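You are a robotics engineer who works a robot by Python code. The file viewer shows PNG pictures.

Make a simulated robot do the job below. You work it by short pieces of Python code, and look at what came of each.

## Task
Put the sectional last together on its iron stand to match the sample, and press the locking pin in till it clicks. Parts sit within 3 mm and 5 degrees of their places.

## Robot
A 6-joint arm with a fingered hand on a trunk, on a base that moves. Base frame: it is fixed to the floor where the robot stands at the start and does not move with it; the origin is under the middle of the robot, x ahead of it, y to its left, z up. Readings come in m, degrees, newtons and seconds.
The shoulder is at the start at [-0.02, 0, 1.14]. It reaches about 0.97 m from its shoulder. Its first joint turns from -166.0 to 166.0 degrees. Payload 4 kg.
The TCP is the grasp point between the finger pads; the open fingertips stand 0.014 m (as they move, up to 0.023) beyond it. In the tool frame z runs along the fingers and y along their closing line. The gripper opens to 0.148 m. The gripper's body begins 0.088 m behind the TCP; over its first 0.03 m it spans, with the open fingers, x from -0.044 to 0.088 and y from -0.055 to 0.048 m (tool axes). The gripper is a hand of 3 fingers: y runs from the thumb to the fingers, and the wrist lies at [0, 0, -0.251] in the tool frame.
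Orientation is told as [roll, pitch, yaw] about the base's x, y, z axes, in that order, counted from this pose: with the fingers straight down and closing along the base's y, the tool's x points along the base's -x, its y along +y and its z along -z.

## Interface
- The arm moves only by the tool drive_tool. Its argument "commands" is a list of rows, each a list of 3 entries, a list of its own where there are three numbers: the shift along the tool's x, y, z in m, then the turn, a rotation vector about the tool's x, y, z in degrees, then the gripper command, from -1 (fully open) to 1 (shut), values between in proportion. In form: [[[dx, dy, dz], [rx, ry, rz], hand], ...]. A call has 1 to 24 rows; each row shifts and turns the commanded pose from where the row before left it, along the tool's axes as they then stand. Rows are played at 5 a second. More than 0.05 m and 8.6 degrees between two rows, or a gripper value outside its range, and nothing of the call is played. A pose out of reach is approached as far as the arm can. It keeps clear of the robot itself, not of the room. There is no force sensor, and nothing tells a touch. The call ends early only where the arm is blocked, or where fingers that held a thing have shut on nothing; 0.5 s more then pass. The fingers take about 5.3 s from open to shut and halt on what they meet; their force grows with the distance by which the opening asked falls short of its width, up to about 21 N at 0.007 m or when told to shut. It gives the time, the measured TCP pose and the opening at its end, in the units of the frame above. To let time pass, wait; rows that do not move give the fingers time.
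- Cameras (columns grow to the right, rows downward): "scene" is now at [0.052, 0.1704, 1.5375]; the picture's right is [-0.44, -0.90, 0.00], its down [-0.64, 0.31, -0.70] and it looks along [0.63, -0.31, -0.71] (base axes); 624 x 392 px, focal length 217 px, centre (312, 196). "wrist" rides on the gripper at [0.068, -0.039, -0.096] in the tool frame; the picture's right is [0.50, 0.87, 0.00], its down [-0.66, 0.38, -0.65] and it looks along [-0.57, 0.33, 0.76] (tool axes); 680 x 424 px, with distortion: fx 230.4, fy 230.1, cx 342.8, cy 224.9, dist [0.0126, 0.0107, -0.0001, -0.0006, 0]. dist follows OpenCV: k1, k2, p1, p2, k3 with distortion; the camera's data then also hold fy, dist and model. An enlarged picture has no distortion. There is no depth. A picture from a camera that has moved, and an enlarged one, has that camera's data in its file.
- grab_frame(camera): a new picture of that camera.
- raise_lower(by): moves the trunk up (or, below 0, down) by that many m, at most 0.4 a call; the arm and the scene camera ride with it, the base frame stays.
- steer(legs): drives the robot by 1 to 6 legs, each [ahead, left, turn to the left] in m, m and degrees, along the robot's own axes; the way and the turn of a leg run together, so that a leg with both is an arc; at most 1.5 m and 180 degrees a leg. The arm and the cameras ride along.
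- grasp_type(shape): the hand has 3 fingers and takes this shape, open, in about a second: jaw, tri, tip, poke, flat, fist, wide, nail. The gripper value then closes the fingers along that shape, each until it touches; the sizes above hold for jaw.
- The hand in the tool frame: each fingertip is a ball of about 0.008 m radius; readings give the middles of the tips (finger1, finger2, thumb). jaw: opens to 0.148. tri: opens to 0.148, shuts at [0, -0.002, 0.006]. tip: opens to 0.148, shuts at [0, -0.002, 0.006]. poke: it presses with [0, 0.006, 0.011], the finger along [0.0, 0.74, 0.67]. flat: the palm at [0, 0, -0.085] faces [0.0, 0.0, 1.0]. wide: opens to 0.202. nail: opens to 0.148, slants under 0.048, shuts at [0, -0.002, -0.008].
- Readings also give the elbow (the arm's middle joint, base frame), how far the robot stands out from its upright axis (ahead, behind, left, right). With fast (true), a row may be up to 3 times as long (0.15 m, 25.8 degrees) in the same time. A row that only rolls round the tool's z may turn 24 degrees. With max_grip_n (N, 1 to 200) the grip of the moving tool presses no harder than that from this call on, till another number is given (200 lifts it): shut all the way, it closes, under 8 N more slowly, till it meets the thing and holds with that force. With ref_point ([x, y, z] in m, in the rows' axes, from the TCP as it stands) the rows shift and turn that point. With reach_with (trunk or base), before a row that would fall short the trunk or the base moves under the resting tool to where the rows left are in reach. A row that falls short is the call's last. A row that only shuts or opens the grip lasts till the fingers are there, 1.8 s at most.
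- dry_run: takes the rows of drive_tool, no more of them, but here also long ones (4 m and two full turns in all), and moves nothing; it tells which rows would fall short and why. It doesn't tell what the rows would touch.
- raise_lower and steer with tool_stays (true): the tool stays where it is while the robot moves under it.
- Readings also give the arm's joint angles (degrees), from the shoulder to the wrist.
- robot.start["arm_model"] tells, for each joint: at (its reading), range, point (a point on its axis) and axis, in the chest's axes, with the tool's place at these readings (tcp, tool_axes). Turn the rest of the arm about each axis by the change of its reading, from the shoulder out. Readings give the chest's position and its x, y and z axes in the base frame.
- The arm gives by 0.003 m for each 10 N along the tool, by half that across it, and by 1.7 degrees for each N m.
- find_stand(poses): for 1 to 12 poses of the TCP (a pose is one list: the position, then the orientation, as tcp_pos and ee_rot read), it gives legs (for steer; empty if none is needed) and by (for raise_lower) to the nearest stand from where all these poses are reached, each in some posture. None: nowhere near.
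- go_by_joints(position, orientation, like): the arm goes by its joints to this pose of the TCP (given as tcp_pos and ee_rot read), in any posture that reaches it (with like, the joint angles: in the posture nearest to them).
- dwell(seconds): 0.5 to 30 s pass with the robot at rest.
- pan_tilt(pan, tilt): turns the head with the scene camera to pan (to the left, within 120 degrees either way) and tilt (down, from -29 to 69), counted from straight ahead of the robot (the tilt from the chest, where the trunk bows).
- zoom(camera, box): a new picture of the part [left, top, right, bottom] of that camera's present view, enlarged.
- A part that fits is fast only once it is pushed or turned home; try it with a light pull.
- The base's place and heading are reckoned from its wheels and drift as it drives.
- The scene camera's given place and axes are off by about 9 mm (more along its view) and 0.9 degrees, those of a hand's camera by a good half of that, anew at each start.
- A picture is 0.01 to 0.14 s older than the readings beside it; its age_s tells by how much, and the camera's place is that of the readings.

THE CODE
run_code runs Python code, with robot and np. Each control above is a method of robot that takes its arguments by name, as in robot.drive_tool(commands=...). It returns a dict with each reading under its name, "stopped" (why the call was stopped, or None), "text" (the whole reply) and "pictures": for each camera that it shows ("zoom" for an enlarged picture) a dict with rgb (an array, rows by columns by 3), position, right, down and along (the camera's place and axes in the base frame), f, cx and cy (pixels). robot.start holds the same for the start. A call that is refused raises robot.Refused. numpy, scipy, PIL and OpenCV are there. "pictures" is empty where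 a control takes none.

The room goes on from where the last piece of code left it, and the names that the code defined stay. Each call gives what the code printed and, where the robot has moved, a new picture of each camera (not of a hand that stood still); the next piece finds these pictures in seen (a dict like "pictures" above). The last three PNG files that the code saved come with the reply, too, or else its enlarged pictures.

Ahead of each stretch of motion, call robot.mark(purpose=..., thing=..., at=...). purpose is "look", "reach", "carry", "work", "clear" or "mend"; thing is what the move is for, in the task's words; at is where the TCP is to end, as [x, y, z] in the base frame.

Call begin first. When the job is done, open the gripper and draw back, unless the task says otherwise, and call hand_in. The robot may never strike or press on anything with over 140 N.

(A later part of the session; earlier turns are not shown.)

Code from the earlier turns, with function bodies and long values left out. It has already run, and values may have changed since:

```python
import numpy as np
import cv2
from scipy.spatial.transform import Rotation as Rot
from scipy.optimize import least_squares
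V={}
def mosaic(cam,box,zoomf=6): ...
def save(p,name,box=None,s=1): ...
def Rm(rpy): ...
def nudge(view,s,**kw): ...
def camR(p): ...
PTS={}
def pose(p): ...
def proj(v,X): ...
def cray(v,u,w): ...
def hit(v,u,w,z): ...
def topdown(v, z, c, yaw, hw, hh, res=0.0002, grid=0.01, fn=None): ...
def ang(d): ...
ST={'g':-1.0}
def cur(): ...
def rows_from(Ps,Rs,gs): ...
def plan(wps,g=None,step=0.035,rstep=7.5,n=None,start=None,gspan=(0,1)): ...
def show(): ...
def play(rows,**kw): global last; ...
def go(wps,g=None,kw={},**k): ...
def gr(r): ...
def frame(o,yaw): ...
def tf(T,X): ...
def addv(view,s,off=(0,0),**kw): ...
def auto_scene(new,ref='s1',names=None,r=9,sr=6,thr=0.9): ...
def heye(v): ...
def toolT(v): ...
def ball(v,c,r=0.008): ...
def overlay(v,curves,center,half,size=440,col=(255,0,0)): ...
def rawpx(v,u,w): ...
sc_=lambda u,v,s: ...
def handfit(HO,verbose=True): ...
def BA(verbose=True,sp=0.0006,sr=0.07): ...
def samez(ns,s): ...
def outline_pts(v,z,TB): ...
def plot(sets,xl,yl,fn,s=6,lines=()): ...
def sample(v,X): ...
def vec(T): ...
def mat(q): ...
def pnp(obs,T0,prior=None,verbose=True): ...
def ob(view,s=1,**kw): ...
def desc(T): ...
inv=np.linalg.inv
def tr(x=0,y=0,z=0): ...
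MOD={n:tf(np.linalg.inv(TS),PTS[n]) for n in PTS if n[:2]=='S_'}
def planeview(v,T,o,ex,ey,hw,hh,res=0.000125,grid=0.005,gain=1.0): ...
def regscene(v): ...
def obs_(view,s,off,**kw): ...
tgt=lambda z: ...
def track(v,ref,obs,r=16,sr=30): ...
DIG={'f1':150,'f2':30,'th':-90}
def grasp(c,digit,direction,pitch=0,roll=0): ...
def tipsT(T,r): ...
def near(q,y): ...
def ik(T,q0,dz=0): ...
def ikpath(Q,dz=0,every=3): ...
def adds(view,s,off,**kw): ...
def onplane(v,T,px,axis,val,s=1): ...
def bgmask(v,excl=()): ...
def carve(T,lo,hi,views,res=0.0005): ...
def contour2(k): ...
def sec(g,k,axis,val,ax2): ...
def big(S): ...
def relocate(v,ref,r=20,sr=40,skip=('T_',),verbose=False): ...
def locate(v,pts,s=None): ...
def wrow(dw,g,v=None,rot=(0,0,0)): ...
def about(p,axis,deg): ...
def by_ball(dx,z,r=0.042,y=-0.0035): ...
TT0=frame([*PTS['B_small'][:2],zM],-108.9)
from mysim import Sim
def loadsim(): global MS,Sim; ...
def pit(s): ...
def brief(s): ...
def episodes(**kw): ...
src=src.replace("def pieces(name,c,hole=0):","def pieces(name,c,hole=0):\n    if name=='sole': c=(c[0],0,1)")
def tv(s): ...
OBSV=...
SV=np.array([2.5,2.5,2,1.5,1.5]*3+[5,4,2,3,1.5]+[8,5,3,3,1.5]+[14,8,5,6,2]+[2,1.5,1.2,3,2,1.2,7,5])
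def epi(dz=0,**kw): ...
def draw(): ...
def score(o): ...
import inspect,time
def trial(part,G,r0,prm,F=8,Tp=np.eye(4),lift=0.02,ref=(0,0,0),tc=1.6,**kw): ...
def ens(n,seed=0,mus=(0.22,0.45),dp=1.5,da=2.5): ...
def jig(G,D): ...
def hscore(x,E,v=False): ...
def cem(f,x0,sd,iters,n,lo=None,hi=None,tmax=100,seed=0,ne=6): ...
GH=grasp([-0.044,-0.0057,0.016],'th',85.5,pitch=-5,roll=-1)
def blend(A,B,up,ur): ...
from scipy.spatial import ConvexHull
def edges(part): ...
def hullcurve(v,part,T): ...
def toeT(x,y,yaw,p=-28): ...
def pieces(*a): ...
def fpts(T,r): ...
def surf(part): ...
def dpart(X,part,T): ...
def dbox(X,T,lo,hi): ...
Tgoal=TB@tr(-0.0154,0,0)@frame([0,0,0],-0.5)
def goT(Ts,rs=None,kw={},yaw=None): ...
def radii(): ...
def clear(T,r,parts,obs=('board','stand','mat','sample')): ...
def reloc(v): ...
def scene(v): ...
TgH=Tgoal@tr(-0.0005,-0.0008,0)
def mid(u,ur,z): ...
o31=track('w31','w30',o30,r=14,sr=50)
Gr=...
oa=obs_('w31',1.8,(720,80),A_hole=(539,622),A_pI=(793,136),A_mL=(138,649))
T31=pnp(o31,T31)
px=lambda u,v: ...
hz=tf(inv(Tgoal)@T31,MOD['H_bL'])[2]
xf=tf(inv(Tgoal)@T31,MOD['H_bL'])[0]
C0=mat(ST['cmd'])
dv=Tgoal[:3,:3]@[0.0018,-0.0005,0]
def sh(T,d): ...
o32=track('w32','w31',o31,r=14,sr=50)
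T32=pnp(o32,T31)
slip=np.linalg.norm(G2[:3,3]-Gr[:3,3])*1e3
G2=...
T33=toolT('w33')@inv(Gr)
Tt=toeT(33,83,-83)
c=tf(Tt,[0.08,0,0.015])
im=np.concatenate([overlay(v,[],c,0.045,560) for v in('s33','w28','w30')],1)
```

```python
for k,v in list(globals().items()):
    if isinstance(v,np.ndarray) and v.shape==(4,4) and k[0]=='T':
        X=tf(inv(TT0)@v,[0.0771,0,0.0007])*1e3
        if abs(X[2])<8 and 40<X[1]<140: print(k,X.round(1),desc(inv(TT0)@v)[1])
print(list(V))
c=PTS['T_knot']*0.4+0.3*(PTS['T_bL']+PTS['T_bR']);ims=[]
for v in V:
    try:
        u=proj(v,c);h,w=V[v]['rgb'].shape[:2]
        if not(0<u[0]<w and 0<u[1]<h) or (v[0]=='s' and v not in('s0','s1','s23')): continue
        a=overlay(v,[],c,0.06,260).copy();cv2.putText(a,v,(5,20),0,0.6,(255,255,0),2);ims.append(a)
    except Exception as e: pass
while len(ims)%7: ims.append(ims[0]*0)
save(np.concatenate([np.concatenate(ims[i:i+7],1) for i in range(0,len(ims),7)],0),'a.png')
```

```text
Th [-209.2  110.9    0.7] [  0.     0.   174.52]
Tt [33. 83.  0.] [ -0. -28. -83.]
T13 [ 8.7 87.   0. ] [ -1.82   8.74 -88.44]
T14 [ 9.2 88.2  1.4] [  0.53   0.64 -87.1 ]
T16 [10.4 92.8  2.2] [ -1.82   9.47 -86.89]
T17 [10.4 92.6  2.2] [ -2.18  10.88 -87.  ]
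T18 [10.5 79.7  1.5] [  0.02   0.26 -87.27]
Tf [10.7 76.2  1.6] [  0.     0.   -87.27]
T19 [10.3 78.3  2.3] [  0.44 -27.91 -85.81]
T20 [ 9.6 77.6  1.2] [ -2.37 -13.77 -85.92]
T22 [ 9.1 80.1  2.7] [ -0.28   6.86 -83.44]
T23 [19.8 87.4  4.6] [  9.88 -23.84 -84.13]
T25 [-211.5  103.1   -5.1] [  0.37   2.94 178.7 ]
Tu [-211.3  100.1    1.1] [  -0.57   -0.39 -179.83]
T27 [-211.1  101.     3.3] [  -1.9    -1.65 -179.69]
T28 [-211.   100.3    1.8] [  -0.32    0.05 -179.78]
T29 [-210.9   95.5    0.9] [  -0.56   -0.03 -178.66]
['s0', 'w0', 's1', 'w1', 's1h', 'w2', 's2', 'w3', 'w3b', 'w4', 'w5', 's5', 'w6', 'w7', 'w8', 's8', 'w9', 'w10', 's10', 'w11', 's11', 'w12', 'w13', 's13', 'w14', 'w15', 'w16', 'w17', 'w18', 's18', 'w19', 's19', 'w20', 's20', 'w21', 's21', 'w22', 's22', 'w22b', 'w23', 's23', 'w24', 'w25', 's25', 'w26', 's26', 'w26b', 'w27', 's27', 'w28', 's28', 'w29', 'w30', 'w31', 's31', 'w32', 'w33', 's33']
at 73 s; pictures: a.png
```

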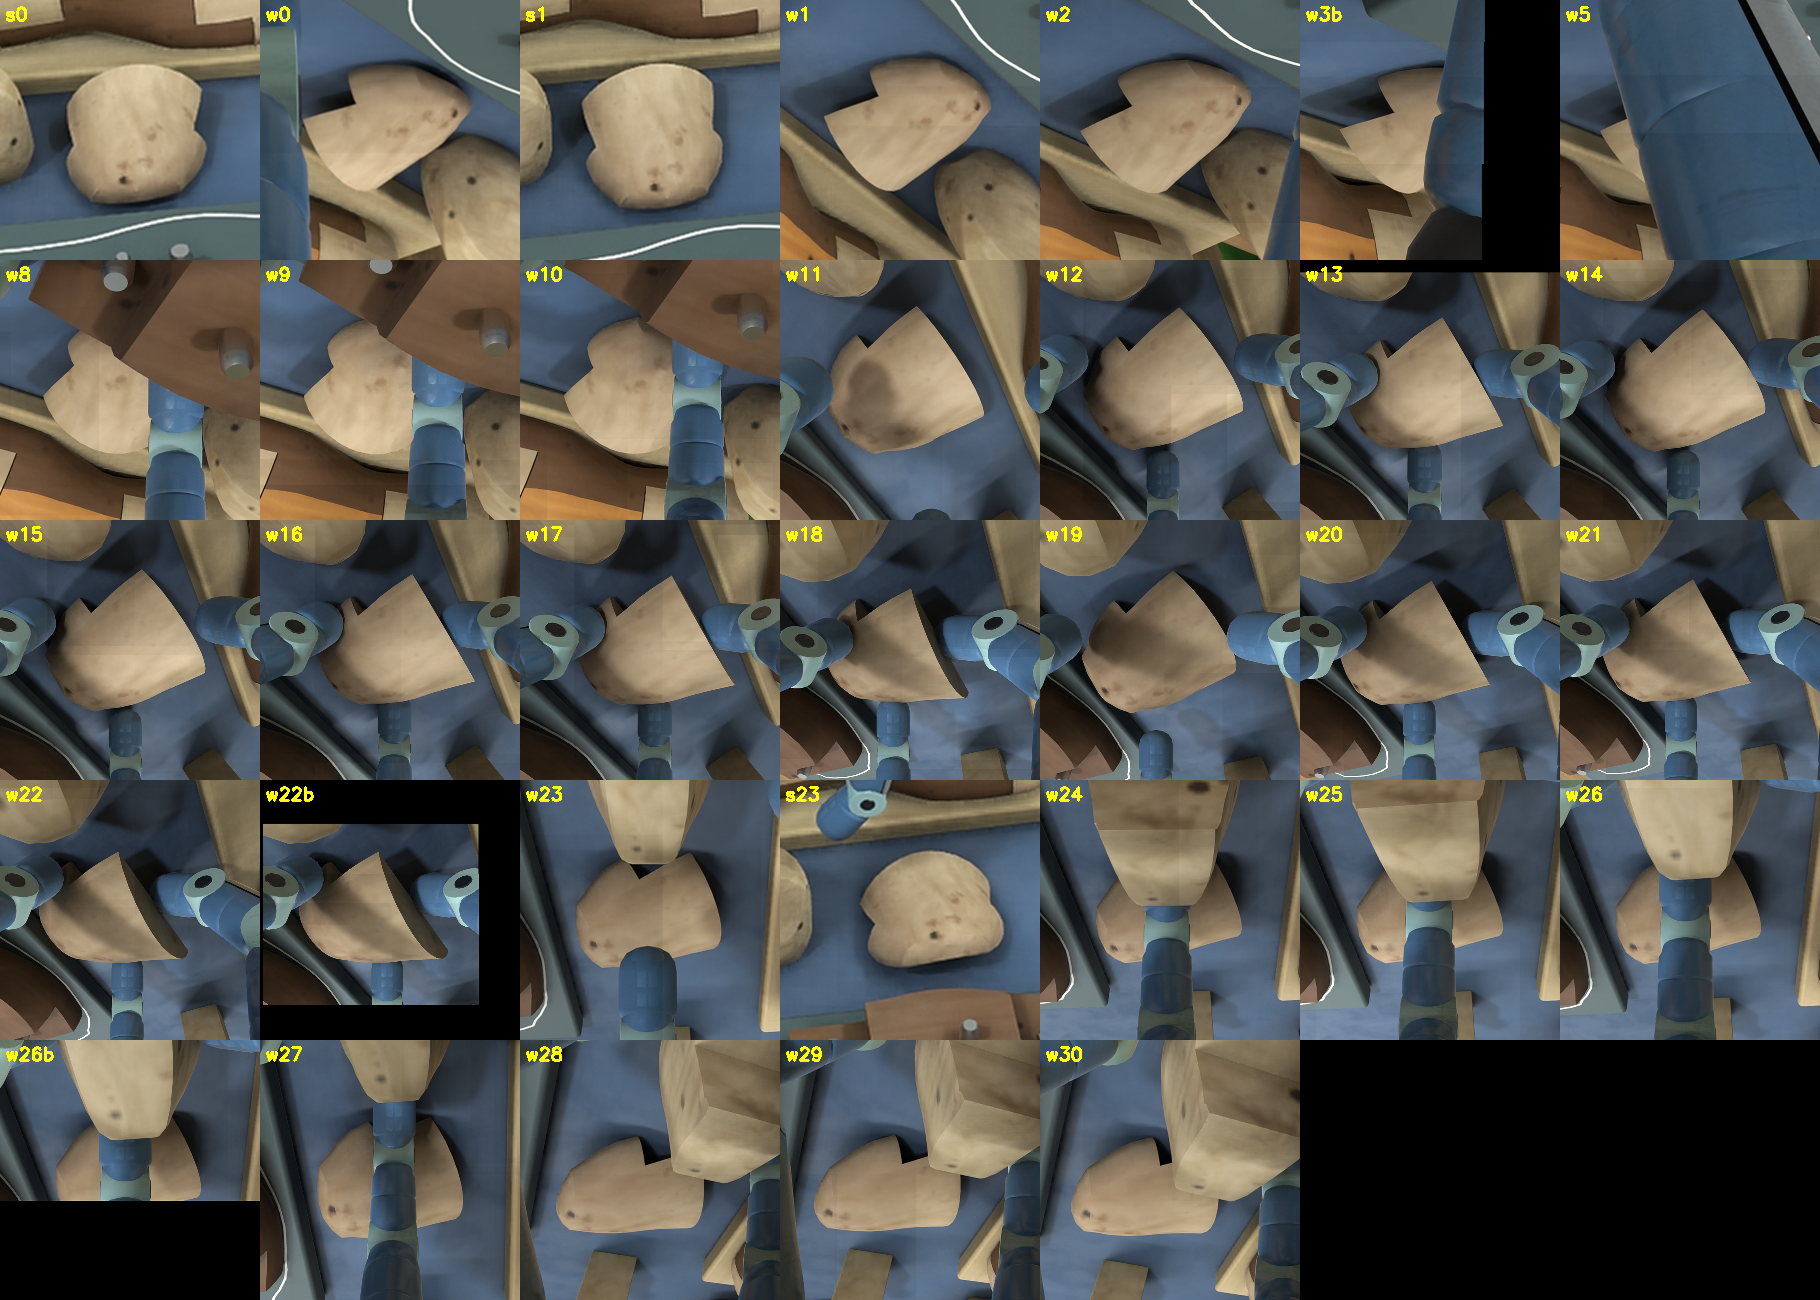

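```python
TA=None
names=['T_knot','T_bL','T_iL','T_bR','T_iR','T_uR'];A_=np.array([MOD[n] for n in names]);B_=np.array([PTS[n] for n in names])
R_=Rot.align_vectors(B_-B_.mean(0),A_-A_.mean(0))[0].as_matrix();TA=np.eye(4);TA[:3,:3]=R_;TA[:3,3]=B_.mean(0)-R_@A_.mean(0)
print(tf(inv(TT0)@TA,[0.0771,0,0.0007])*1e3,desc(inv(TT0)@TA))
xa=tf(inv(TT0)@TA,[0.0771,0,0.0007])*1e3
GR=[([xa[0],xa[1],desc(inv(TT0)@TA)[1][2],0],['s1','w0','w1','w2','w11']),([10.3,78.3,-85.8,1],['w19']),([17.5,83,-85,1],['w23','s23','s26']),([33.7,83,-83,1],['w28','w30','s28','s33'])]
def sdpoly(P,poly):
    a=poly;b=np.roll(poly,-1,0);e=b-a;d=P[:,None]-a[None];t=np.clip((d*e).sum(2)/np.maximum((e*e).sum(1),1e-12),0,1)
    dist=np.linalg.norm(d-t[...,None]*e,axis=2).min(1);cr=e[None,:,0]*d[...,1]-e[None,:,1]*d[...,0]
    return np.where((cr>=0).all(1)|(cr<=0).all(1),-dist,dist)
CT={};ims=[]
for g,vs in GR:
    T=toeT(g[0],g[1],g[2],-28*g[3])
    for v in vs:
        rgb=cv2.GaussianBlur(V[v]['rgb'].astype(np.float32),(0,0),1.0);w=rgb[...,0]-rgb[...,2]
        sc=V[v]['f']/np.linalg.norm(pose(v)[1]-tf(T,[.08,0,.015]))*1e-3
        cs,_=cv2.findContours((w>(4 if v[0]=='w' else 8)).astype(np.uint8),cv2.RETR_LIST,cv2.CHAIN_APPROX_NONE);P=np.concatenate([c[:,0] for c in cs if len(c)>80]).astype(float)
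        d=np.min([sdpoly(P,proj(v,c[:-1])) for c in hullcurve(v,'toe',T)],0)/sc;P=P[abs(d)<3.5]
        gy,gx=np.gradient(cv2.GaussianBlur(w,(0,0),1.5));I=P.astype(int);n=-np.c_[gx[I[:,1],I[:,0]],gy[I[:,1],I[:,0]]];n/=np.linalg.norm(n,axis=1)[:,None]+1e-9
        sd2=lambda Q:np.min([sdpoly(Q,proj(v,c[:-1])) for c in hullcurve(v,'toe',T)],0)
        ok=(sd2(P+n)-sd2(P-n))>1.5
        O=np.clip((P+n*max(3,sc*1.2)).astype(int),0,[rgb.shape[1]-1,rgb.shape[0]-1]);ok&=rgb[O[:,1],O[:,0],2]<135
        P=(P+0.5*n)[ok];P=P[::max(1,len(P)//90)];CT[v]=(P,sc)
        im=V[v]['rgb'].copy()
        for p in P: cv2.circle(im,tuple(int(x) for x in p),max(1,int(sc*0.4)),(255,0,0),-1)
        ims.append(overlay(dict(V[v],rgb=im,R=pose(v)[0],P=pose(v)[1]),[],tf(T,[.08,0,.015]),0.05,340))
while len(ims)%5: ims.append(ims[0]*0)
save(np.concatenate([np.concatenate(ims[i:i+5],1) for i in range(0,len(ims),5)],0),'a.png')
```

```text
[ 7.8414 87.587   0.8572] (array([  4.17, 164.6 ,   0.23]), array([ -0.08,   0.06, -87.27]))
at 73 s; pictures: a.png
```

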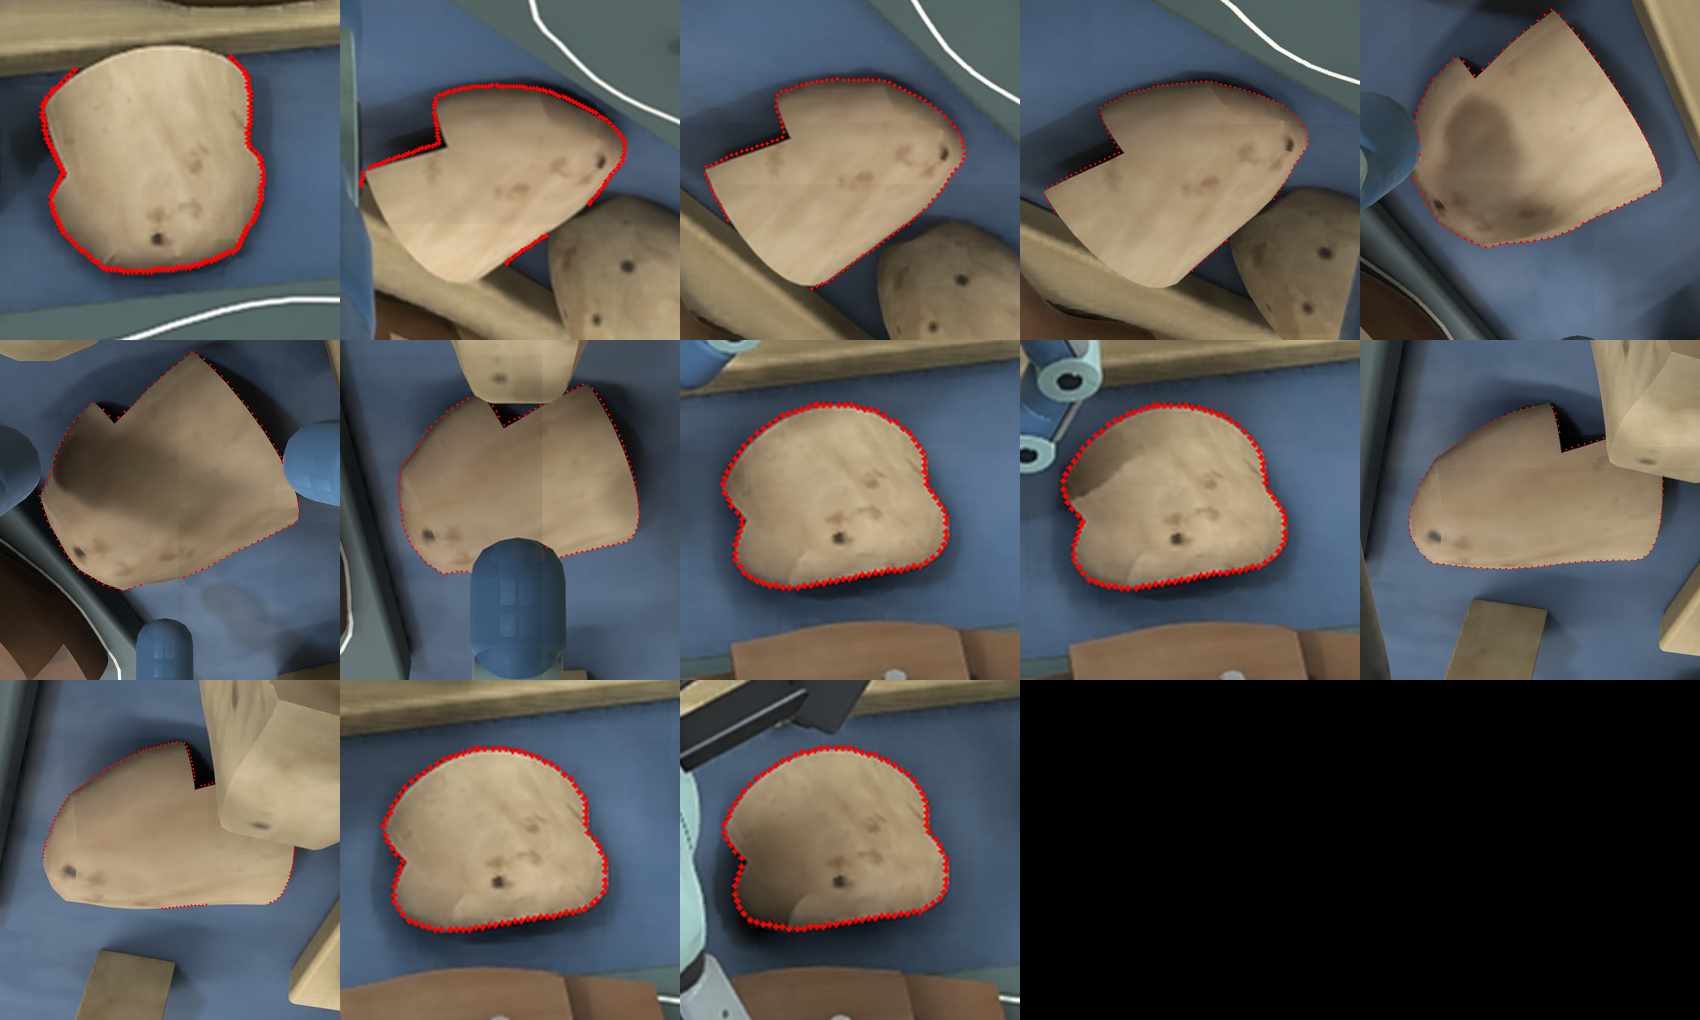

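```python
XT=np.array([50.2,63.5,77,86,94,100,104.5,107.5,109.5])
sh0=np.array([np.interp(XT,MS['XS'],MS[k]) for k in('YL','YR','HT','ZB')])
au=np.radians([0,10,22,35,48,62,76,90]);al=np.radians([90,70,45,20])
def tsec(yl,yr,h,zb,pr,zmin=None):
    wf,pu,pl,sk=pr;c=(yl+yr)/2;w=(yl-yr)/2
    P=np.r_[np.c_[np.abs(np.cos(al))**(2/pl),wf*(1-np.sin(al)**(2/pl))],np.c_[np.abs(np.cos(au))**(2/pu),wf+(1-wf)*np.sin(au)**(2/pu)]]
    z=zb+(h-zb)*P[:,1];a=P[:,0];f=P[:,1]
    if zmin is not None: a=np.where(z<zmin,np.interp(zmin,z,a),a);f=np.where(z<zmin,np.interp(zmin,z,f),f);z=np.maximum(z,zmin)
    return np.r_[np.c_[c+sk*(f-wf)+w*a,z],np.c_[c+sk*(f-wf)-w*a,z]]
def tslabs(shp,pr,xn):
    xs=np.r_[XT[:-1],xn];sec=lambda i,zm=None:(lambda s:np.c_[np.full(len(s),xs[i]),s])(tsec(*shp[:,i],pr,zm))
    return [np.r_[sec(0,15.3),sec(1,15.3)],np.r_[sec(1,15.3),sec(2,15.3)],np.concatenate([sec(i) for i in range(2,9)])]
NV=['w11','w19','w23','w28','w30','w0']
def unpack(x): return sh0+x[:36].reshape(4,9),np.array([0.2,2.0,4.0,0])+x[36:40]*[0.03,0.15,0.7,1],109.5+x[40],x[41:50].reshape(3,3),x[50:53],x[53:].reshape(-1,3)
def gpose(k,dp,tp):
    if k==0: return TA
    g=GR[k][0];return tr(0,0,tp[2]*1e-3)@TT0@frame([(g[0]+dp[k-1,0])*1e-3,(g[1]+dp[k-1,1])*1e-3,0],g[2]+dp[k-1,2])@about(np.zeros(3),[1,0,0],tp[1])@about(np.zeros(3),[0,1,0],-28+tp[0])@tr(-0.0771,0,-0.0007)
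def tres(x):
    shp,pr,xn,dp,tp,dc=unpack(x);SL=tslabs(shp,pr,xn);out=[]
    for k,(g,vs) in enumerate(GR):
        T=gpose(k,dp,tp)
        for v in vs:
            d=dc[NV.index(v)]*1e-3 if v in NV else 0;P,sc=CT[v];D=[]
            for s_ in SL:
                u=proj(v,tf(T,s_*1e-3)+d);D.append(sdpoly(P,u[cv2.convexHull(u.astype(np.float32),returnPoints=False)[:,0]]))
            out.append(np.min(D,0)/sc/(0.3 if v[0]=='w' else 0.5))
    d=x[:36].reshape(4,9)
    return np.concatenate(out+[x[:36]/3,np.diff(d,2,axis=1).ravel()/1.5,x[36:41]/2,x[41:50]/3,x[50:53]/[1,0.5,0.7],x[53:]/0.6])
t=time.time();sol=least_squares(tres,np.zeros(53+3*len(NV)),loss='soft_l1',diff_step=None,max_nfev=18,jac=lambda x:(lambda f0:np.array([(tres(x+0.02*e)-f0)/0.02 for e in np.eye(len(x))]).T)(tres(x)))
shp,pr,xn,dp,tp,dc=unpack(sol.x);print(time.time()-t,np.median(abs(sol.fun)));print(XT);print(shp.round(1));print(pr.round(2),xn,dp.round(1),tp.round(1),dc.round(1))
Tt=gpose(3,dp,tp);ims=[]
for k,(g,vs) in enumerate(GR):
    T=gpose(k,dp,tp)
    for v in vs:
        d=dc[NV.index(v)]*1e-3 if v in NV else 0;cs=[]
        for s_ in tslabs(shp,pr,xn):
            X=tf(T,s_*1e-3)+d;h=ConvexHull(proj(v,X)).vertices;cs.append(X[np.r_[h,h[0]]])
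        ims.append(overlay(v,cs,tf(T,[.08,0,.015]),0.05,340))
while len(ims)%5: ims.append(ims[0]*0)
save(np.concatenate([np.concatenate(ims[i:i+5],1) for i in range(0,len(ims),5)],0),'a.png')
```

```text
9.32662057876587 0.42830178116261175
[ 50.2  63.5  77.   86.   94.  100.  104.5 107.5 109.5]
[[ 33.1  31.7  29.4  27.3  22.7  18.4  16.1   8.9   4.1]
 [-34.3 -35.  -34.7 -33.9 -30.2 -26.4 -24.8 -17.5 -12.9]
 [ 36.8  32.3  29.2  27.2  24.7  22.   20.   17.6  16.7]
 [  1.2   0.7   0.4   0.3   0.7   2.1   3.4   5.2   6.1]]
[0.13 1.92 5.55 0.04] 109.68265291626386 [[-0.1 -1.7 -1.1]
 [-0.6 -0.  -1. ]
 [-0.7 -1.4 -4.3]] [-2.  -0.3  0.6] [[ 0.   0.3 -0.7]
 [-0.1  0.   0.3]
 [ 0.2 -0.2 -0. ]
 [ 1.5 -0.   1.1]
 [-0.6  0.2  1.6]
 [-1.6 -1.4  1. ]]
at 73 s; pictures: a.png
```

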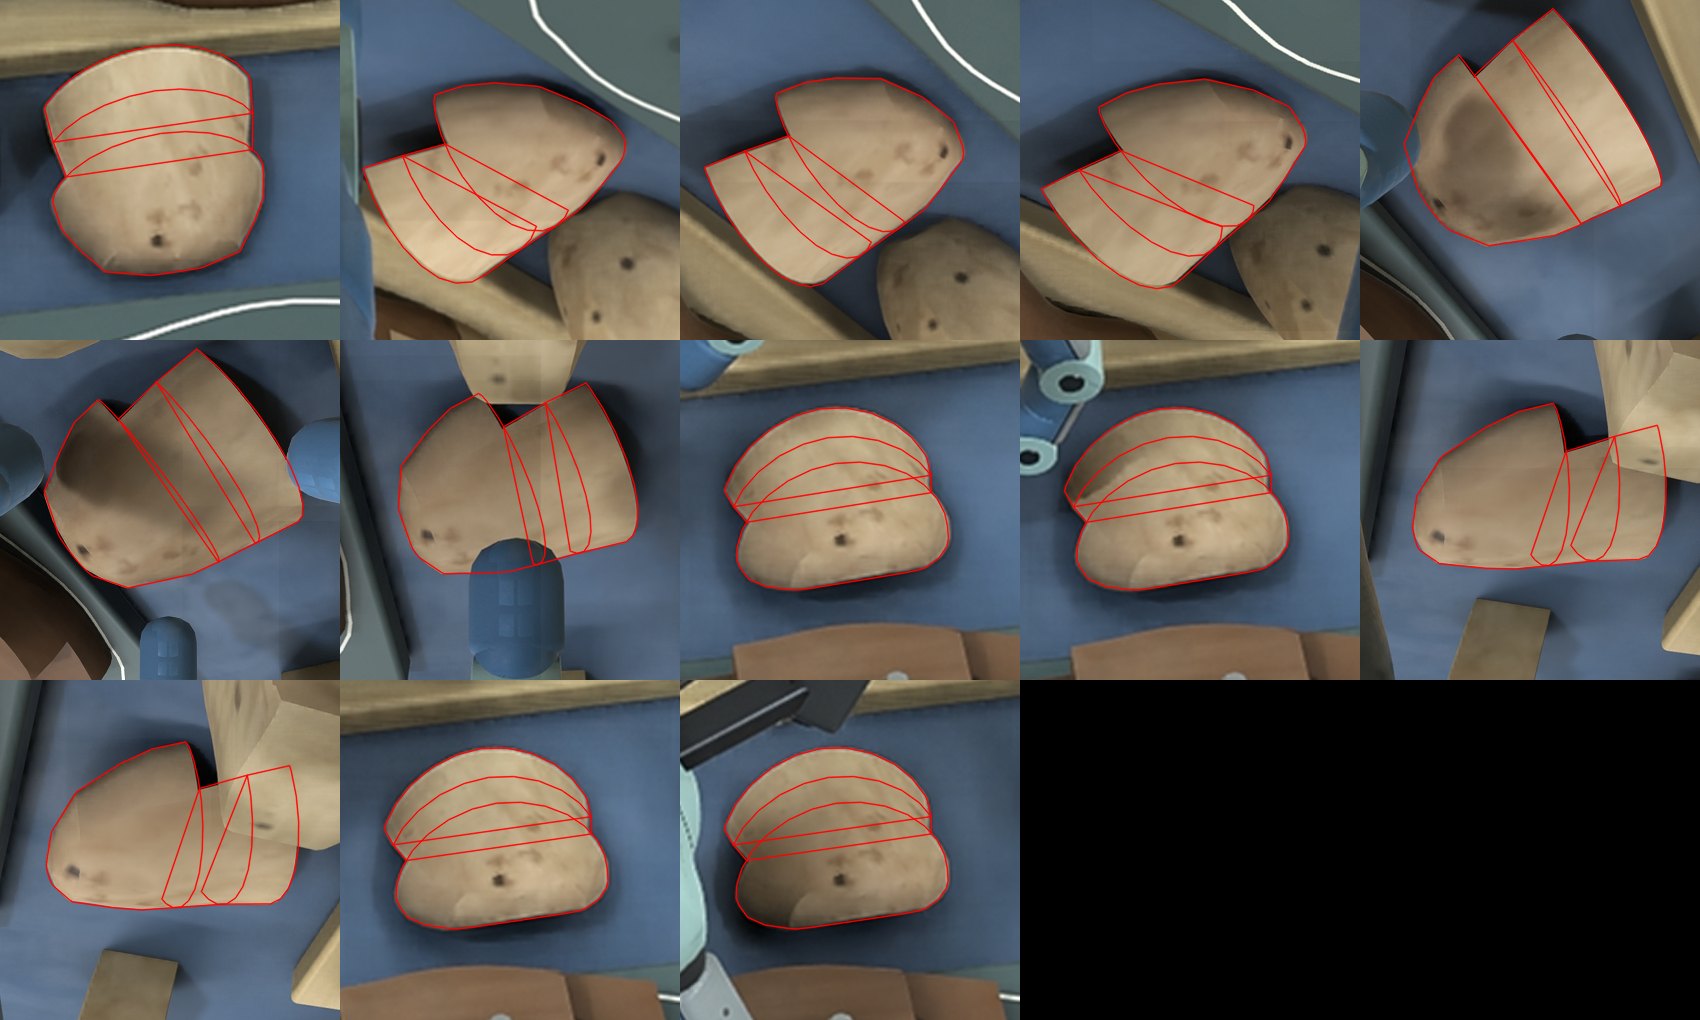

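```python
TSH=(shp.copy(),pr.copy(),xn)
def toe_pieces(c,hole=0):
    kind,shr,spr=c;s_=TSH[0].copy();s_[0]-=shr;s_[1]+=shr;s_[2]-=shr*0.5;s_[3]=np.maximum(s_[3],0.5)
    global au,al
    a0,l0=au,al
    if kind==3: au=np.radians([0,30,60,90]);al=np.radians([90,45])
    SL=tslabs(s_,TSH[1],TSH[2]-shr*0.5);au,al=a0,l0
    front=SL[2];back=np.r_[SL[0],SL[1]]
    if kind==3: front=front[np.isin(front[:,0],[77,86,104.5,front[:,0].max()] if spr>0.7 else [77,94,104.5,front[:,0].max()])]
    hv=lambda P:(lambda Q:Q[ConvexHull(Q).vertices])(np.unique(P.round(3),axis=0))
    if not hole: return [hv(back),hv(front)]
    def cut(ex):
        H=np.r_[ConvexHull(back).equations,ex];r=MS['linprog']([0,0,0,-1],A_ub=np.c_[H[:,:3],np.linalg.norm(H[:,:3],axis=1)],b_ub=-H[:,3],bounds=[(None,None)]*4)
        return hv(MS['HalfspaceIntersection'](H,r.x[:3]).intersections)
    out=[cut([[0,0,-1,27]])];n=8;hx=60.7
    for k in range(n):
        a=2*np.pi*k/n;b=np.pi/n;pl=lambda nx,ny,d:[nx,ny,0,-nx*hx+d]
        out.append(cut([[0,0,1,-27],pl(-np.cos(a),-np.sin(a),hole),pl(np.sin(a-b),-np.cos(a-b),0),pl(-np.sin(a+b),np.cos(a+b),0)]))
    return out+[hv(front)]
from functools import lru_cache
def loadsim():
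    global Sim,MS
    MS={};exec(src,MS);Sim=MS['Sim'];old=MS['pieces']
    MS['pieces']=lru_cache(None)(lambda name,c,hole=0: toe_pieces(c,hole) if name=='toe' and c[0]>=2 else old(name,(c[0]%2,)+tuple(c[1:]),hole))
loadsim()
def epi2(dz=0,**kw):
    o=list(epi(dz=dz,**kw))
    H=tr(0,0,dz)@tr(0.0001,-0.0009,-0.0006)@GH;s=Sim('heel',tr(0,0,-0.001),H,0.046,**kw).run(1.7,r=0.008,F=12);o+=list(s.d.qpos[s.qa]*1e3)
    s.run(0.8,tr(0,0,0.015)@H).run(0.5);o+=list(s.d.qpos[s.qa]*1e3)+list((s.T(s.pb)@[-0.045,0,0.001,1])[1:3]*1e3)
    return np.array(o)
OB2=np.r_[OBSV,30.3,33.5,36.7,28.9,32.9,38.2,3.5,14.1];SV2=np.r_[SV,[1.5]*6,1,1]
def score2(o): z=(o-OB2)/SV2;return float(np.sum(np.log1p(z**2/4)*4))
def fitjob(p):
    try: o=epi2(**p);return (score2(o),p,o)
    except Exception as e: return (999,p,None)
import multiprocessing as mp
def pmap(f,xs):
    with mp.get_context('fork').Pool(2) as P: return P.map(f,xs,chunksize=1)
rng=np.random.default_rng(5)
def draw2():
    p=draw();p['coarse']=(int(rng.integers(2,4)),float(rng.choice([0,0.5,1,1.5])),p['coarse'][2]);p['mu']=round(rng.uniform(0.18,0.55),2);return p
t=time.time();FIT2=pmap(fitjob,[draw2() for i in range(100)]);print(time.time()-t)
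FIT2.sort(key=lambda x:x[0])
for f in FIT2[:8]: print(round(f[0],1),f[1])
print(FIT2[0][2].round(0).tolist());print(OB2.tolist())
```

```text
Traceback (most recent call last):
  File "code101", line 42, in <module>
    t=time.time();FIT2=pmap(fitjob,[draw2() for i in range(100)]);print(time.time()-t)
                       ~~~~^^^^^^^^^^^^^^^^^^^^^^^^^^^^^^^^^^^^^^
  File "code101", line 38, in pmap
    with mp.get_context('fork').Pool(2) as P: return P.map(f,xs,chunksize=1)
                                                     ~~~~~^^^^^^^^^^^^^^^^^^
_pickle.PicklingError: Can't pickle <function fitjob at 0x7f654379ab60>: attribute lookup fitjob on __main__ failed
at 73 s; pictures: none, as the robot has not moved
```

```python
def pmap(f,xs):
    ctx=mp.get_context('fork');a,b=ctx.Pipe(False)
    def w(): b.send([f(x) for x in xs[1::2]]);b.close()
    P=ctx.Process(target=w);P.start();o=[None]*len(xs)
    try: o[::2]=[f(x) for x in xs[::2]];b.close();o[1::2]=a.recv()
    finally: P.kill();P.join()
    return o
t=time.time();FIT2=pmap(fitjob,[draw2() for i in range(100)]);print(time.time()-t)
FIT2.sort(key=lambda x:x[0])
for f in FIT2[:8]: print(round(f[0],1),f[1])
print(FIT2[0][2].round(0).tolist());print(OB2.tolist())
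```

```text
59.61754131317139
40.1 {'mu': 0.27, 'k': 1392, 'touch': 2.5, 'coarse': (2, 0.0, 0.5), 'adv': 0.0, 'imp': '0.05 0.97 0.005', 'dz': 0.0004, 'mug': 0.86}
40.7 {'mu': 0.28, 'k': 1729, 'touch': 2.56, 'coarse': (2, 0.0, 1.0), 'adv': 0.15, 'imp': '0.05 0.97 0.005', 'dz': 0.0004, 'mug': 0.69}
41.5 {'mu': 0.25, 'k': 1113, 'touch': 2.17, 'coarse': (2, 0.0, 1.0), 'adv': 0.0, 'imp': '0.05 0.97 0.005', 'dz': 0.0019, 'mug': 0.72}
41.7 {'mu': 0.35, 'k': 1003, 'touch': 1.24, 'coarse': (3, 0.5, 1.0), 'adv': 0.0, 'imp': '0.05 0.97 0.005', 'dz': 0.0004, 'mug': 0.6}
42.8 {'mu': 0.19, 'k': 2682, 'touch': 0.74, 'coarse': (2, 1.5, 1.0), 'adv': 0.0, 'imp': '0.05 0.97 0.005', 'dz': 0.002, 'mug': 0.42}
46.1 {'mu': 0.32, 'k': 3570, 'touch': 2.75, 'coarse': (2, 0.0, 0.5), 'adv': 0.0, 'imp': '0.05 0.97 0.005', 'dz': 0.002, 'mug': 0.78}
48.0 {'mu': 0.31, 'k': 2406, 'touch': 1.7, 'coarse': (3, 0.5, 1.0), 'adv': 0.15, 'imp': '0.05 0.97 0.005', 'dz': 0.0005, 'mug': 0.75}
50.3 {'mu': 0.24, 'k': 832, 'touch': 1.66, 'coarse': (2, 1.5, 0.5), 'adv': 0.0, 'imp': '0.5 0.95 0.003', 'dz': 0.0006, 'mug': 0.79}
[7.0, 25.0, 12.0, 32.0, 33.0, 6.0, 22.0, 9.0, 32.0, 34.0, 12.0, 22.0, 13.0, 31.0, 33.0, 17.0, 1.0, 17.0, 28.0, 29.0, -8.0, 16.0, 13.0, 28.0, 35.0, -10.0, 17.0, 8.0, 26.0, 38.0, 4.0, 31.0, 32.0, 6.0, 29.0, 32.0, -0.0, 19.0, 29.0, 34.0, 37.0, 27.0, 33.0, 38.0, 3.0, 14.0]
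[9.0, 27.0, 15.0, 32.4, 31.8, 9.0, 20.5, 11.0, 32.4, 33.0, 11.0, 23.0, 14.0, 32.0, 32.7, 0.0, 13.0, 17.5, 30.8, 29.6, -14.0, 22.4, 12.3, 30.6, 34.5, 7.0, 7.0, 10.6, 21.4, 38.8, 3.0, 32.4, 32.7, 17.0, 26.4, 29.2, 0.0, 20.0, 30.3, 33.5, 36.7, 28.9, 32.9, 38.2, 3.5, 14.1]
at 73 s; pictures: none, as the robot has not moved
```

```python
def mutate(p):
    q=dict(p);q['mu']=round(p['mu']*np.exp(rng.normal()*0.15),2);q['k']=int(p['k']*np.exp(rng.normal()*0.35));q['touch']=round(p['touch']*np.exp(rng.normal()*0.3),2)
    q['dz']=round(p['dz']+rng.normal()*0.0005,4);q['mug']=round(float(np.clip(p['mug']+rng.normal()*0.1,0.3,1)),2)
    if rng.random()<0.3: q['adv']=float(rng.choice([0,0.1,0.25]))
    if rng.random()<0.3: q['coarse']=draw2()['coarse']
    if rng.random()<0.3: q['imp']=str(rng.choice(['0.5 0.95 0.003','0.2 0.95 0.004','0.05 0.97 0.005','0.1 0.95 0.006']))
    return q
t=time.time()
while time.time()-t<170:
    FIT2+=pmap(fitjob,[mutate(FIT2[i%10][1]) for i in range(60)]);FIT2.sort(key=lambda x:x[0])
for f in FIT2[:14]: print(round(f[0],1),f[1])
print(FIT2[0][2].round(0).tolist())
```

```text
24.0 {'mu': np.float64(0.27), 'k': 2096, 'touch': np.float64(1.4), 'coarse': (2, 0.0, 1.0), 'adv': 0.15, 'imp': '0.05 0.97 0.005', 'dz': 0.0021, 'mug': 0.62}
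27.7 {'mu': np.float64(0.28), 'k': 8854, 'touch': np.float64(4.79), 'coarse': (2, 0.0, 1.0), 'adv': 0.25, 'imp': '0.2 0.95 0.004', 'dz': 0.002, 'mug': 0.85}
27.9 {'mu': np.float64(0.25), 'k': 1173, 'touch': np.float64(1.13), 'coarse': (2, 0.0, 1.0), 'adv': 0.0, 'imp': '0.05 0.97 0.005', 'dz': 0.0013, 'mug': 0.61}
28.3 {'mu': np.float64(0.28), 'k': 3184, 'touch': np.float64(1.82), 'coarse': (2, 0.0, 1.0), 'adv': 0.15, 'imp': '0.05 0.97 0.005', 'dz': 0.0016, 'mug': 0.68}
28.5 {'mu': np.float64(0.24), 'k': 1897, 'touch': np.float64(1.73), 'coarse': (2, 0.0, 1.0), 'adv': 0.0, 'imp': '0.05 0.97 0.005', 'dz': 0.0017, 'mug': 0.57}
28.7 {'mu': np.float64(0.24), 'k': 5100, 'touch': np.float64(2.36), 'coarse': (2, 0.0, 1.0), 'adv': 0.15, 'imp': '0.05 0.97 0.005', 'dz': 0.0011, 'mug': 0.71}
28.7 {'mu': np.float64(0.27), 'k': 1410, 'touch': np.float64(2.41), 'coarse': (2, 0.0, 0.5), 'adv': 0.0, 'imp': '0.05 0.97 0.005', 'dz': 0.0009, 'mug': 0.74}
29.2 {'mu': np.float64(0.29), 'k': 4016, 'touch': np.float64(2.04), 'coarse': (2, 0.0, 1.0), 'adv': 0.25, 'imp': '0.05 0.97 0.005', 'dz': 0.0015, 'mug': 0.76}
29.5 {'mu': np.float64(0.3), 'k': 2398, 'touch': np.float64(2.51), 'coarse': (2, 0.0, 1.0), 'adv': 0.15, 'imp': '0.05 0.97 0.005', 'dz': 0.0014, 'mug': 0.73}
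29.7 {'mu': np.float64(0.28), 'k': 7202, 'touch': np.float64(3.4), 'coarse': (2, 0.0, 1.0), 'adv': 0.25, 'imp': '0.2 0.95 0.004', 'dz': 0.0012, 'mug': 0.74}
29.9 {'mu': np.float64(0.24), 'k': 1395, 'touch': np.float64(2.21), 'coarse': (2, 0.0, 0.5), 'adv': 0.0, 'imp': '0.05 0.97 0.005', 'dz': 0.0018, 'mug': 0.69}
30.3 {'mu': np.float64(0.28), 'k': 3561, 'touch': np.float64(2.94), 'coarse': (2, 0.0, 1.0), 'adv': 0.25, 'imp': '0.05 0.97 0.005', 'dz': 0.0017, 'mug': 0.84}
30.4 {'mu': np.float64(0.29), 'k': 3572, 'touch': np.float64(4.08), 'coarse': (2, 0.0, 1.0), 'adv': 0.25, 'imp': '0.2 0.95 0.004', 'dz': 0.0019, 'mug': 0.9}
30.5 {'mu': np.float64(0.33), 'k': 3060, 'touch': np.float64(4.09), 'coarse': (2, 0.0, 0.5), 'adv': 0.15, 'imp': '0.05 0.97 0.005', 'dz': 0.0013, 'mug': 0.74}
[7.0, 27.0, 15.0, 32.0, 32.0, 4.0, 25.0, 11.0, 31.0, 35.0, 10.0, 24.0, 15.0, 29.0, 33.0, 3.0, 13.0, 19.0, 30.0, 29.0, -4.0, 15.0, 16.0, 27.0, 35.0, 4.0, 10.0, 12.0, 21.0, 38.0, 5.0, 31.0, 32.0, 16.0, 27.0, 29.0, -0.0, 18.0, 29.0, 34.0, 37.0, 27.0, 32.0, 38.0, 4.0, 14.0]
at 73 s; pictures: none, as the robot has not moved
```

```python
PIV=np.array([0.077,0,0.0005])
TPS={'tip':tr(0,0,-0.0005)@about(PIV,[0,1,0],-28.8),'up':tr(0,0,-0.0005)}
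def hand3(cx,cy,d,z,r=0.036,digit='th'):
    """hand with the given digit at direction d, tip heights z for the fingers at d, d+120, d+240 (mm) at radius r"""
    a=np.radians(d+np.array([0,120,240]));z=np.array(z)*1e-3;g=np.array([(z*np.cos(a)).sum(),(z*np.sin(a)).sum()])*2/3/r
    s=np.linalg.norm(g);ax=np.array([g[1],-g[0],0])/max(s,1e-9);R=Rot.from_rotvec(ax*np.arcsin(min(s,0.9))).as_matrix()@Rm([0,0,d-DIG[digit]])
    T=np.eye(4);T[:3,:3]=R;T[:3,3]=np.array([cx*1e-3,cy*1e-3,z.mean()])-0.0055*R[:,2];return T
I4=np.eye(4)
def hblock(G,r):
    P=np.concatenate(fpts(G,r))
    for h in np.arange(24,-1,-1):
        X=P+[0,0,h*1e-3]
        if dpart(X,'sole',I4)<6.5 or dbox(X,I4,[-101,-39.5,-15],[119.5,39.5,0])<7.3: return h+1
    return 0
def toetrial(H,st,p,F,rc=0.008,r0=0.05,full=False,**kw):
    p=dict(p,**kw);dz=p.pop('dz');H=tr(0,0,dz-0.0005)@H
    s=Sim('toe',TPS[st],H,r0,**p);s.run(1.5,r=rc,F=F);a=s.state((77,0,0.5)) if full else ''
    H=tr(0,0,0.025)@H;s.run(0.6,H).run(0.15);T=s.T(s.pb)
    if tf(T,[.078,0,.012])[2]<0.027 or T[2,2]<0.5: return dict(ok=0,a=a,s=s)
    G=inv(T)@s.T(s.hb);H2=tr(0,0,0.04)@G;s.run(0.7,H2).run(0.25,tr(0.01,0.01,0.0)@H2).run(0.25,H2).run(0.2);T=s.T(s.pb);G2=inv(T)@s.T(s.hb)
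    if tf(T,[.078,0,.012])[2]<0.035: return dict(ok=0,a=a,s=s)
    sl=np.degrees(Rot.from_matrix(G[:3,:3].T@G2[:3,:3]).magnitude());r=s.d.qpos[s.qa].copy()
    return dict(ok=1,a=a,s=s,slip=sl,h=hblock(G2,r),tilt=np.degrees(np.arccos(-G2[2,2])),G=G2,r=r,tips=s.tips())
def cost(o): return 25 if not o['ok'] else min(24,max(0,o['h']-4)+0.3*o['slip']+0.2*max(0,o['tilt']-25))
def job(c):
    st,x,i=c
    try: o=toetrial(hand3(x[0],x[1],x[2],x[3:6]),st,FIT2[i][1],x[6])
    except Exception as e: return (25,c,None)
    o.pop('s');return (cost(o),c,o)
def rc_():
    st='tip' if rng.random()<0.6 else 'up';d=rng.uniform(-60,60);cx=rng.uniform(60,90);cy=-3+rng.normal()*4
    z=8+rng.exponential(5,3)
    if st=='tip': z[0]=rng.uniform(8,30)
    return (st,np.r_[cx,cy,d,z,rng.choice([3,5,8,12])],int(rng.integers(12)))
RS=[];t=time.time()
while time.time()-t<200: RS+=pmap(job,[rc_() for i in range(200)])
RS.sort(key=lambda x:x[0]);print(len(RS),sum(r[0]<25 for r in RS))
def showR(r):
    o=r[2];print(round(r[0],1),r[1][0],r[1][1].round(0).astype(int).tolist(),'h',o['h'],'slip %.0f tilt %.0f'%(o['slip'],o['tilt']),(o['r']*1e3).round().astype(int).tolist(),o['tips'].round().astype(int).tolist())
for r in RS[:45]: showR(r)
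```

```text
3000 46
4.3 tip [86, -5, 4, 28, 10, 10, 5] h 8 slip 1 tilt 6 [37, 37, 22] [[73, -35, 13], [74, 30, 12], [114, -3, 8]]
14.7 tip [66, -5, 14, 14, 9, 8, 3] h 17 slip 1 tilt 33 [28, 29, 31] [[72, -34, 12], [46, 7, 18], [90, 9, -9]]
16.3 up [81, -6, -11, 8, 8, 13, 12] h 19 slip 2 tilt 29 [28, 32, 26] [[68, -29, 3], [73, 22, 3], [106, -10, 23]]
16.3 up [88, -4, -15, 10, 8, 9, 5] h 19 slip 1 tilt 30 [30, 30, 24] [[73, -27, 3], [73, 25, 4], [106, 0, 23]]
16.9 up [80, -6, 7, 10, 8, 9, 8] h 20 slip 0 tilt 29 [30, 30, 28] [[65, -29, 3], [73, 22, 3], [107, -9, 24]]
16.9 up [84, 1, -14, 10, 8, 8, 5] h 20 slip 1 tilt 29 [31, 30, 27] [[72, -27, 2], [72, 26, 2], [109, 0, 22]]
16.9 up [76, -7, 1, 9, 9, 11, 8] h 20 slip 0 tilt 29 [29, 32, 28] [[67, -29, 3], [73, 23, 3], [107, -9, 24]]
17.1 up [88, 8, 10, 8, 8, 11, 12] h 18 slip 4 tilt 34 [30, 29, 20] [[73, -27, 4], [73, 25, 5], [102, 0, 25]]
17.1 up [85, -11, -10, 10, 10, 11, 5] h 20 slip 0 tilt 30 [29, 32, 28] [[68, -29, 3], [72, 24, 2], [107, -8, 24]]
17.3 up [79, -4, 8, 10, 9, 8, 3] h 19 slip 3 tilt 33 [31, 30, 23] [[73, -27, 3], [73, 25, 4], [105, -1, 24]]
17.4 up [83, -4, 7, 12, 12, 10, 12] h 19 slip 3 tilt 33 [31, 29, 24] [[67, -29, 3], [73, 23, 4], [102, -6, 25]]
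17.7 up [71, -5, -8, 10, 8, 9, 3] h 20 slip 2 tilt 31 [31, 31, 26] [[72, -27, 2], [72, 26, 2], [108, -1, 23]]
17.8 up [88, 2, -4, 11, 10, 9, 3] h 19 slip 3 tilt 34 [31, 30, 22] [[73, -27, 3], [73, 26, 4], [104, -1, 25]]
17.9 up [71, -3, -6, 10, 11, 10, 8] h 18 slip 4 tilt 38 [31, 30, 20] [[72, -27, 4], [73, 26, 4], [100, -1, 26]]
18.0 up [68, -4, -12, 8, 11, 13, 12] h 18 slip 5 tilt 37 [30, 30, 19] [[73, -27, 4], [73, 25, 5], [100, -1, 26]]
18.1 up [87, 5, -5, 8, 11, 9, 3] h 22 slip 0 tilt 17 [32, 31, 27] [[72, -25, 0], [73, 29, 9], [114, 1, 14]]
18.1 up [90, -4, 8, 9, 9, 12, 12] h 22 slip 0 tilt 15 [31, 32, 25] [[73, -33, 9], [73, 21, 1], [113, -6, 13]]
18.1 up [88, -1, -11, 8, 10, 10, 5] h 22 slip 0 tilt 17 [31, 31, 27] [[73, -25, 0], [73, 28, 7], [114, 0, 14]]
18.2 up [81, -4, -14, 8, 10, 9, 8] h 22 slip 1 tilt 20 [30, 30, 29] [[72, -27, 0], [72, 25, 2], [114, -2, 16]]
18.2 up [85, -3, 7, 9, 14, 9, 8] h 18 slip 6 tilt 38 [30, 30, 19] [[73, -27, 4], [73, 25, 5], [100, -1, 26]]
18.2 up [84, -6, -13, 11, 8, 9, 3] h 17 slip 7 tilt 41 [30, 31, 19] [[71, -29, 5], [73, 25, 5], [97, -4, 28]]
18.4 up [73, -4, 6, 12, 8, 9, 3] h 18 slip 5 tilt 39 [31, 31, 19] [[73, -28, 4], [73, 26, 5], [99, -1, 27]]
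18.4 up [76, -1, -9, 10, 9, 11, 8] h 17 slip 8 tilt 40 [30, 30, 17] [[73, -27, 5], [73, 25, 6], [98, -1, 27]]
18.4 up [68, -4, -2, 11, 11, 8, 3] h 18 slip 6 tilt 38 [31, 31, 19] [[73, -27, 4], [73, 26, 5], [100, -1, 26]]
18.5 up [69, 1, -2, 9, 13, 11, 8] h 18 slip 6 tilt 38 [31, 30, 19] [[73, -27, 4], [73, 26, 5], [99, -1, 26]]
18.6 up [85, 1, -8, 10, 10, 10, 8] h 17 slip 8 tilt 40 [31, 30, 17] [[73, -27, 5], [73, 26, 6], [98, -1, 27]]
18.7 up [87, -5, -10, 11, 8, 11, 12] h 18 slip 6 tilt 40 [31, 30, 19] [[73, -27, 4], [73, 26, 5], [98, -1, 27]]
18.9 up [85, 0, -7, 13, 8, 11, 12] h 17 slip 8 tilt 42 [31, 30, 17] [[73, -27, 5], [73, 25, 6], [97, -1, 27]]
18.9 up [85, -5, -18, 11, 8, 10, 5] h 17 slip 9 tilt 41 [31, 31, 18] [[72, -28, 5], [73, 25, 6], [97, -2, 27]]
19.0 up [77, -1, -6, 10, 9, 11, 12] h 17 slip 9 tilt 42 [31, 30, 17] [[73, -27, 5], [73, 25, 6], [97, -1, 27]]
19.1 tip [88, -13, -7, 30, 8, 9, 3] h 23 slip 0 tilt 19 [32, 32, 26] [[72, -23, -1], [74, 31, 13], [114, 1, 14]]
19.2 up [82, -1, -8, 9, 9, 10, 8] h 19 slip 6 tilt 37 [31, 30, 21] [[72, -27, 3], [73, 26, 4], [101, -1, 26]]
19.3 up [73, -1, -11, 11, 10, 8, 8] h 17 slip 10 tilt 42 [31, 30, 17] [[73, -27, 5], [73, 26, 6], [97, -1, 27]]
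19.5 up [69, -3, 3, 11, 9, 8, 12] h 18 slip 7 tilt 42 [31, 30, 17] [[73, -27, 4], [73, 26, 5], [97, -1, 27]]
19.6 up [79, -1, -7, 11, 13, 10, 8] h 17 slip 9 tilt 44 [31, 30, 16] [[73, -27, 5], [73, 26, 6], [96, -1, 28]]
19.6 up [84, -3, -16, 9, 11, 10, 8] h 16 slip 12 tilt 45 [31, 30, 16] [[73, -27, 6], [73, 26, 7], [95, -1, 28]]
19.8 up [86, 0, 5, 9, 11, 11, 12] h 16 slip 13 tilt 44 [31, 30, 16] [[73, -27, 6], [73, 26, 7], [95, -1, 28]]
19.9 up [89, 2, 16, 17, 10, 10, 3] h 17 slip 10 tilt 44 [31, 31, 17] [[73, -27, 5], [73, 26, 6], [96, -1, 28]]
20.0 up [85, -4, 5, 10, 11, 9, 5] h 17 slip 11 tilt 44 [31, 31, 17] [[73, -27, 5], [73, 26, 6], [96, -1, 28]]
20.8 up [90, 3, 7, 18, 8, 12, 8] h 15 slip 15 tilt 51 [31, 31, 13] [[73, -27, 7], [73, 26, 8], [91, -1, 30]]
20.9 up [85, -5, -19, 12, 10, 13, 8] h 16 slip 14 tilt 48 [31, 31, 15] [[73, -27, 6], [73, 26, 7], [93, -1, 29]]
21.2 up [84, -3, -12, 10, 9, 13, 8] h 16 slip 15 tilt 48 [31, 30, 14] [[73, -27, 6], [73, 26, 8], [92, -1, 29]]
24 up [82, 6, 18, 9, 14, 10, 5] h 25 slip 42 tilt 91 [17, 18, 17] [[73, -12, 10], [96, -2, 28], [97, -1, -3]]
24 up [84, 3, 2, 11, 14, 9, 5] h 25 slip 63 tilt 103 [15, 17, 16] [[73, -15, 10], [97, -16, 25], [96, -10, -3]]
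24 tip [84, -2, 3, 10, 9, 11, 8] h 25 slip 98 tilt 119 [13, 9, 9] [[90, 28, 12], [73, 17, 8], [84, 16, -3]]
at 73 s; pictures: none, as the robot has not moved
```

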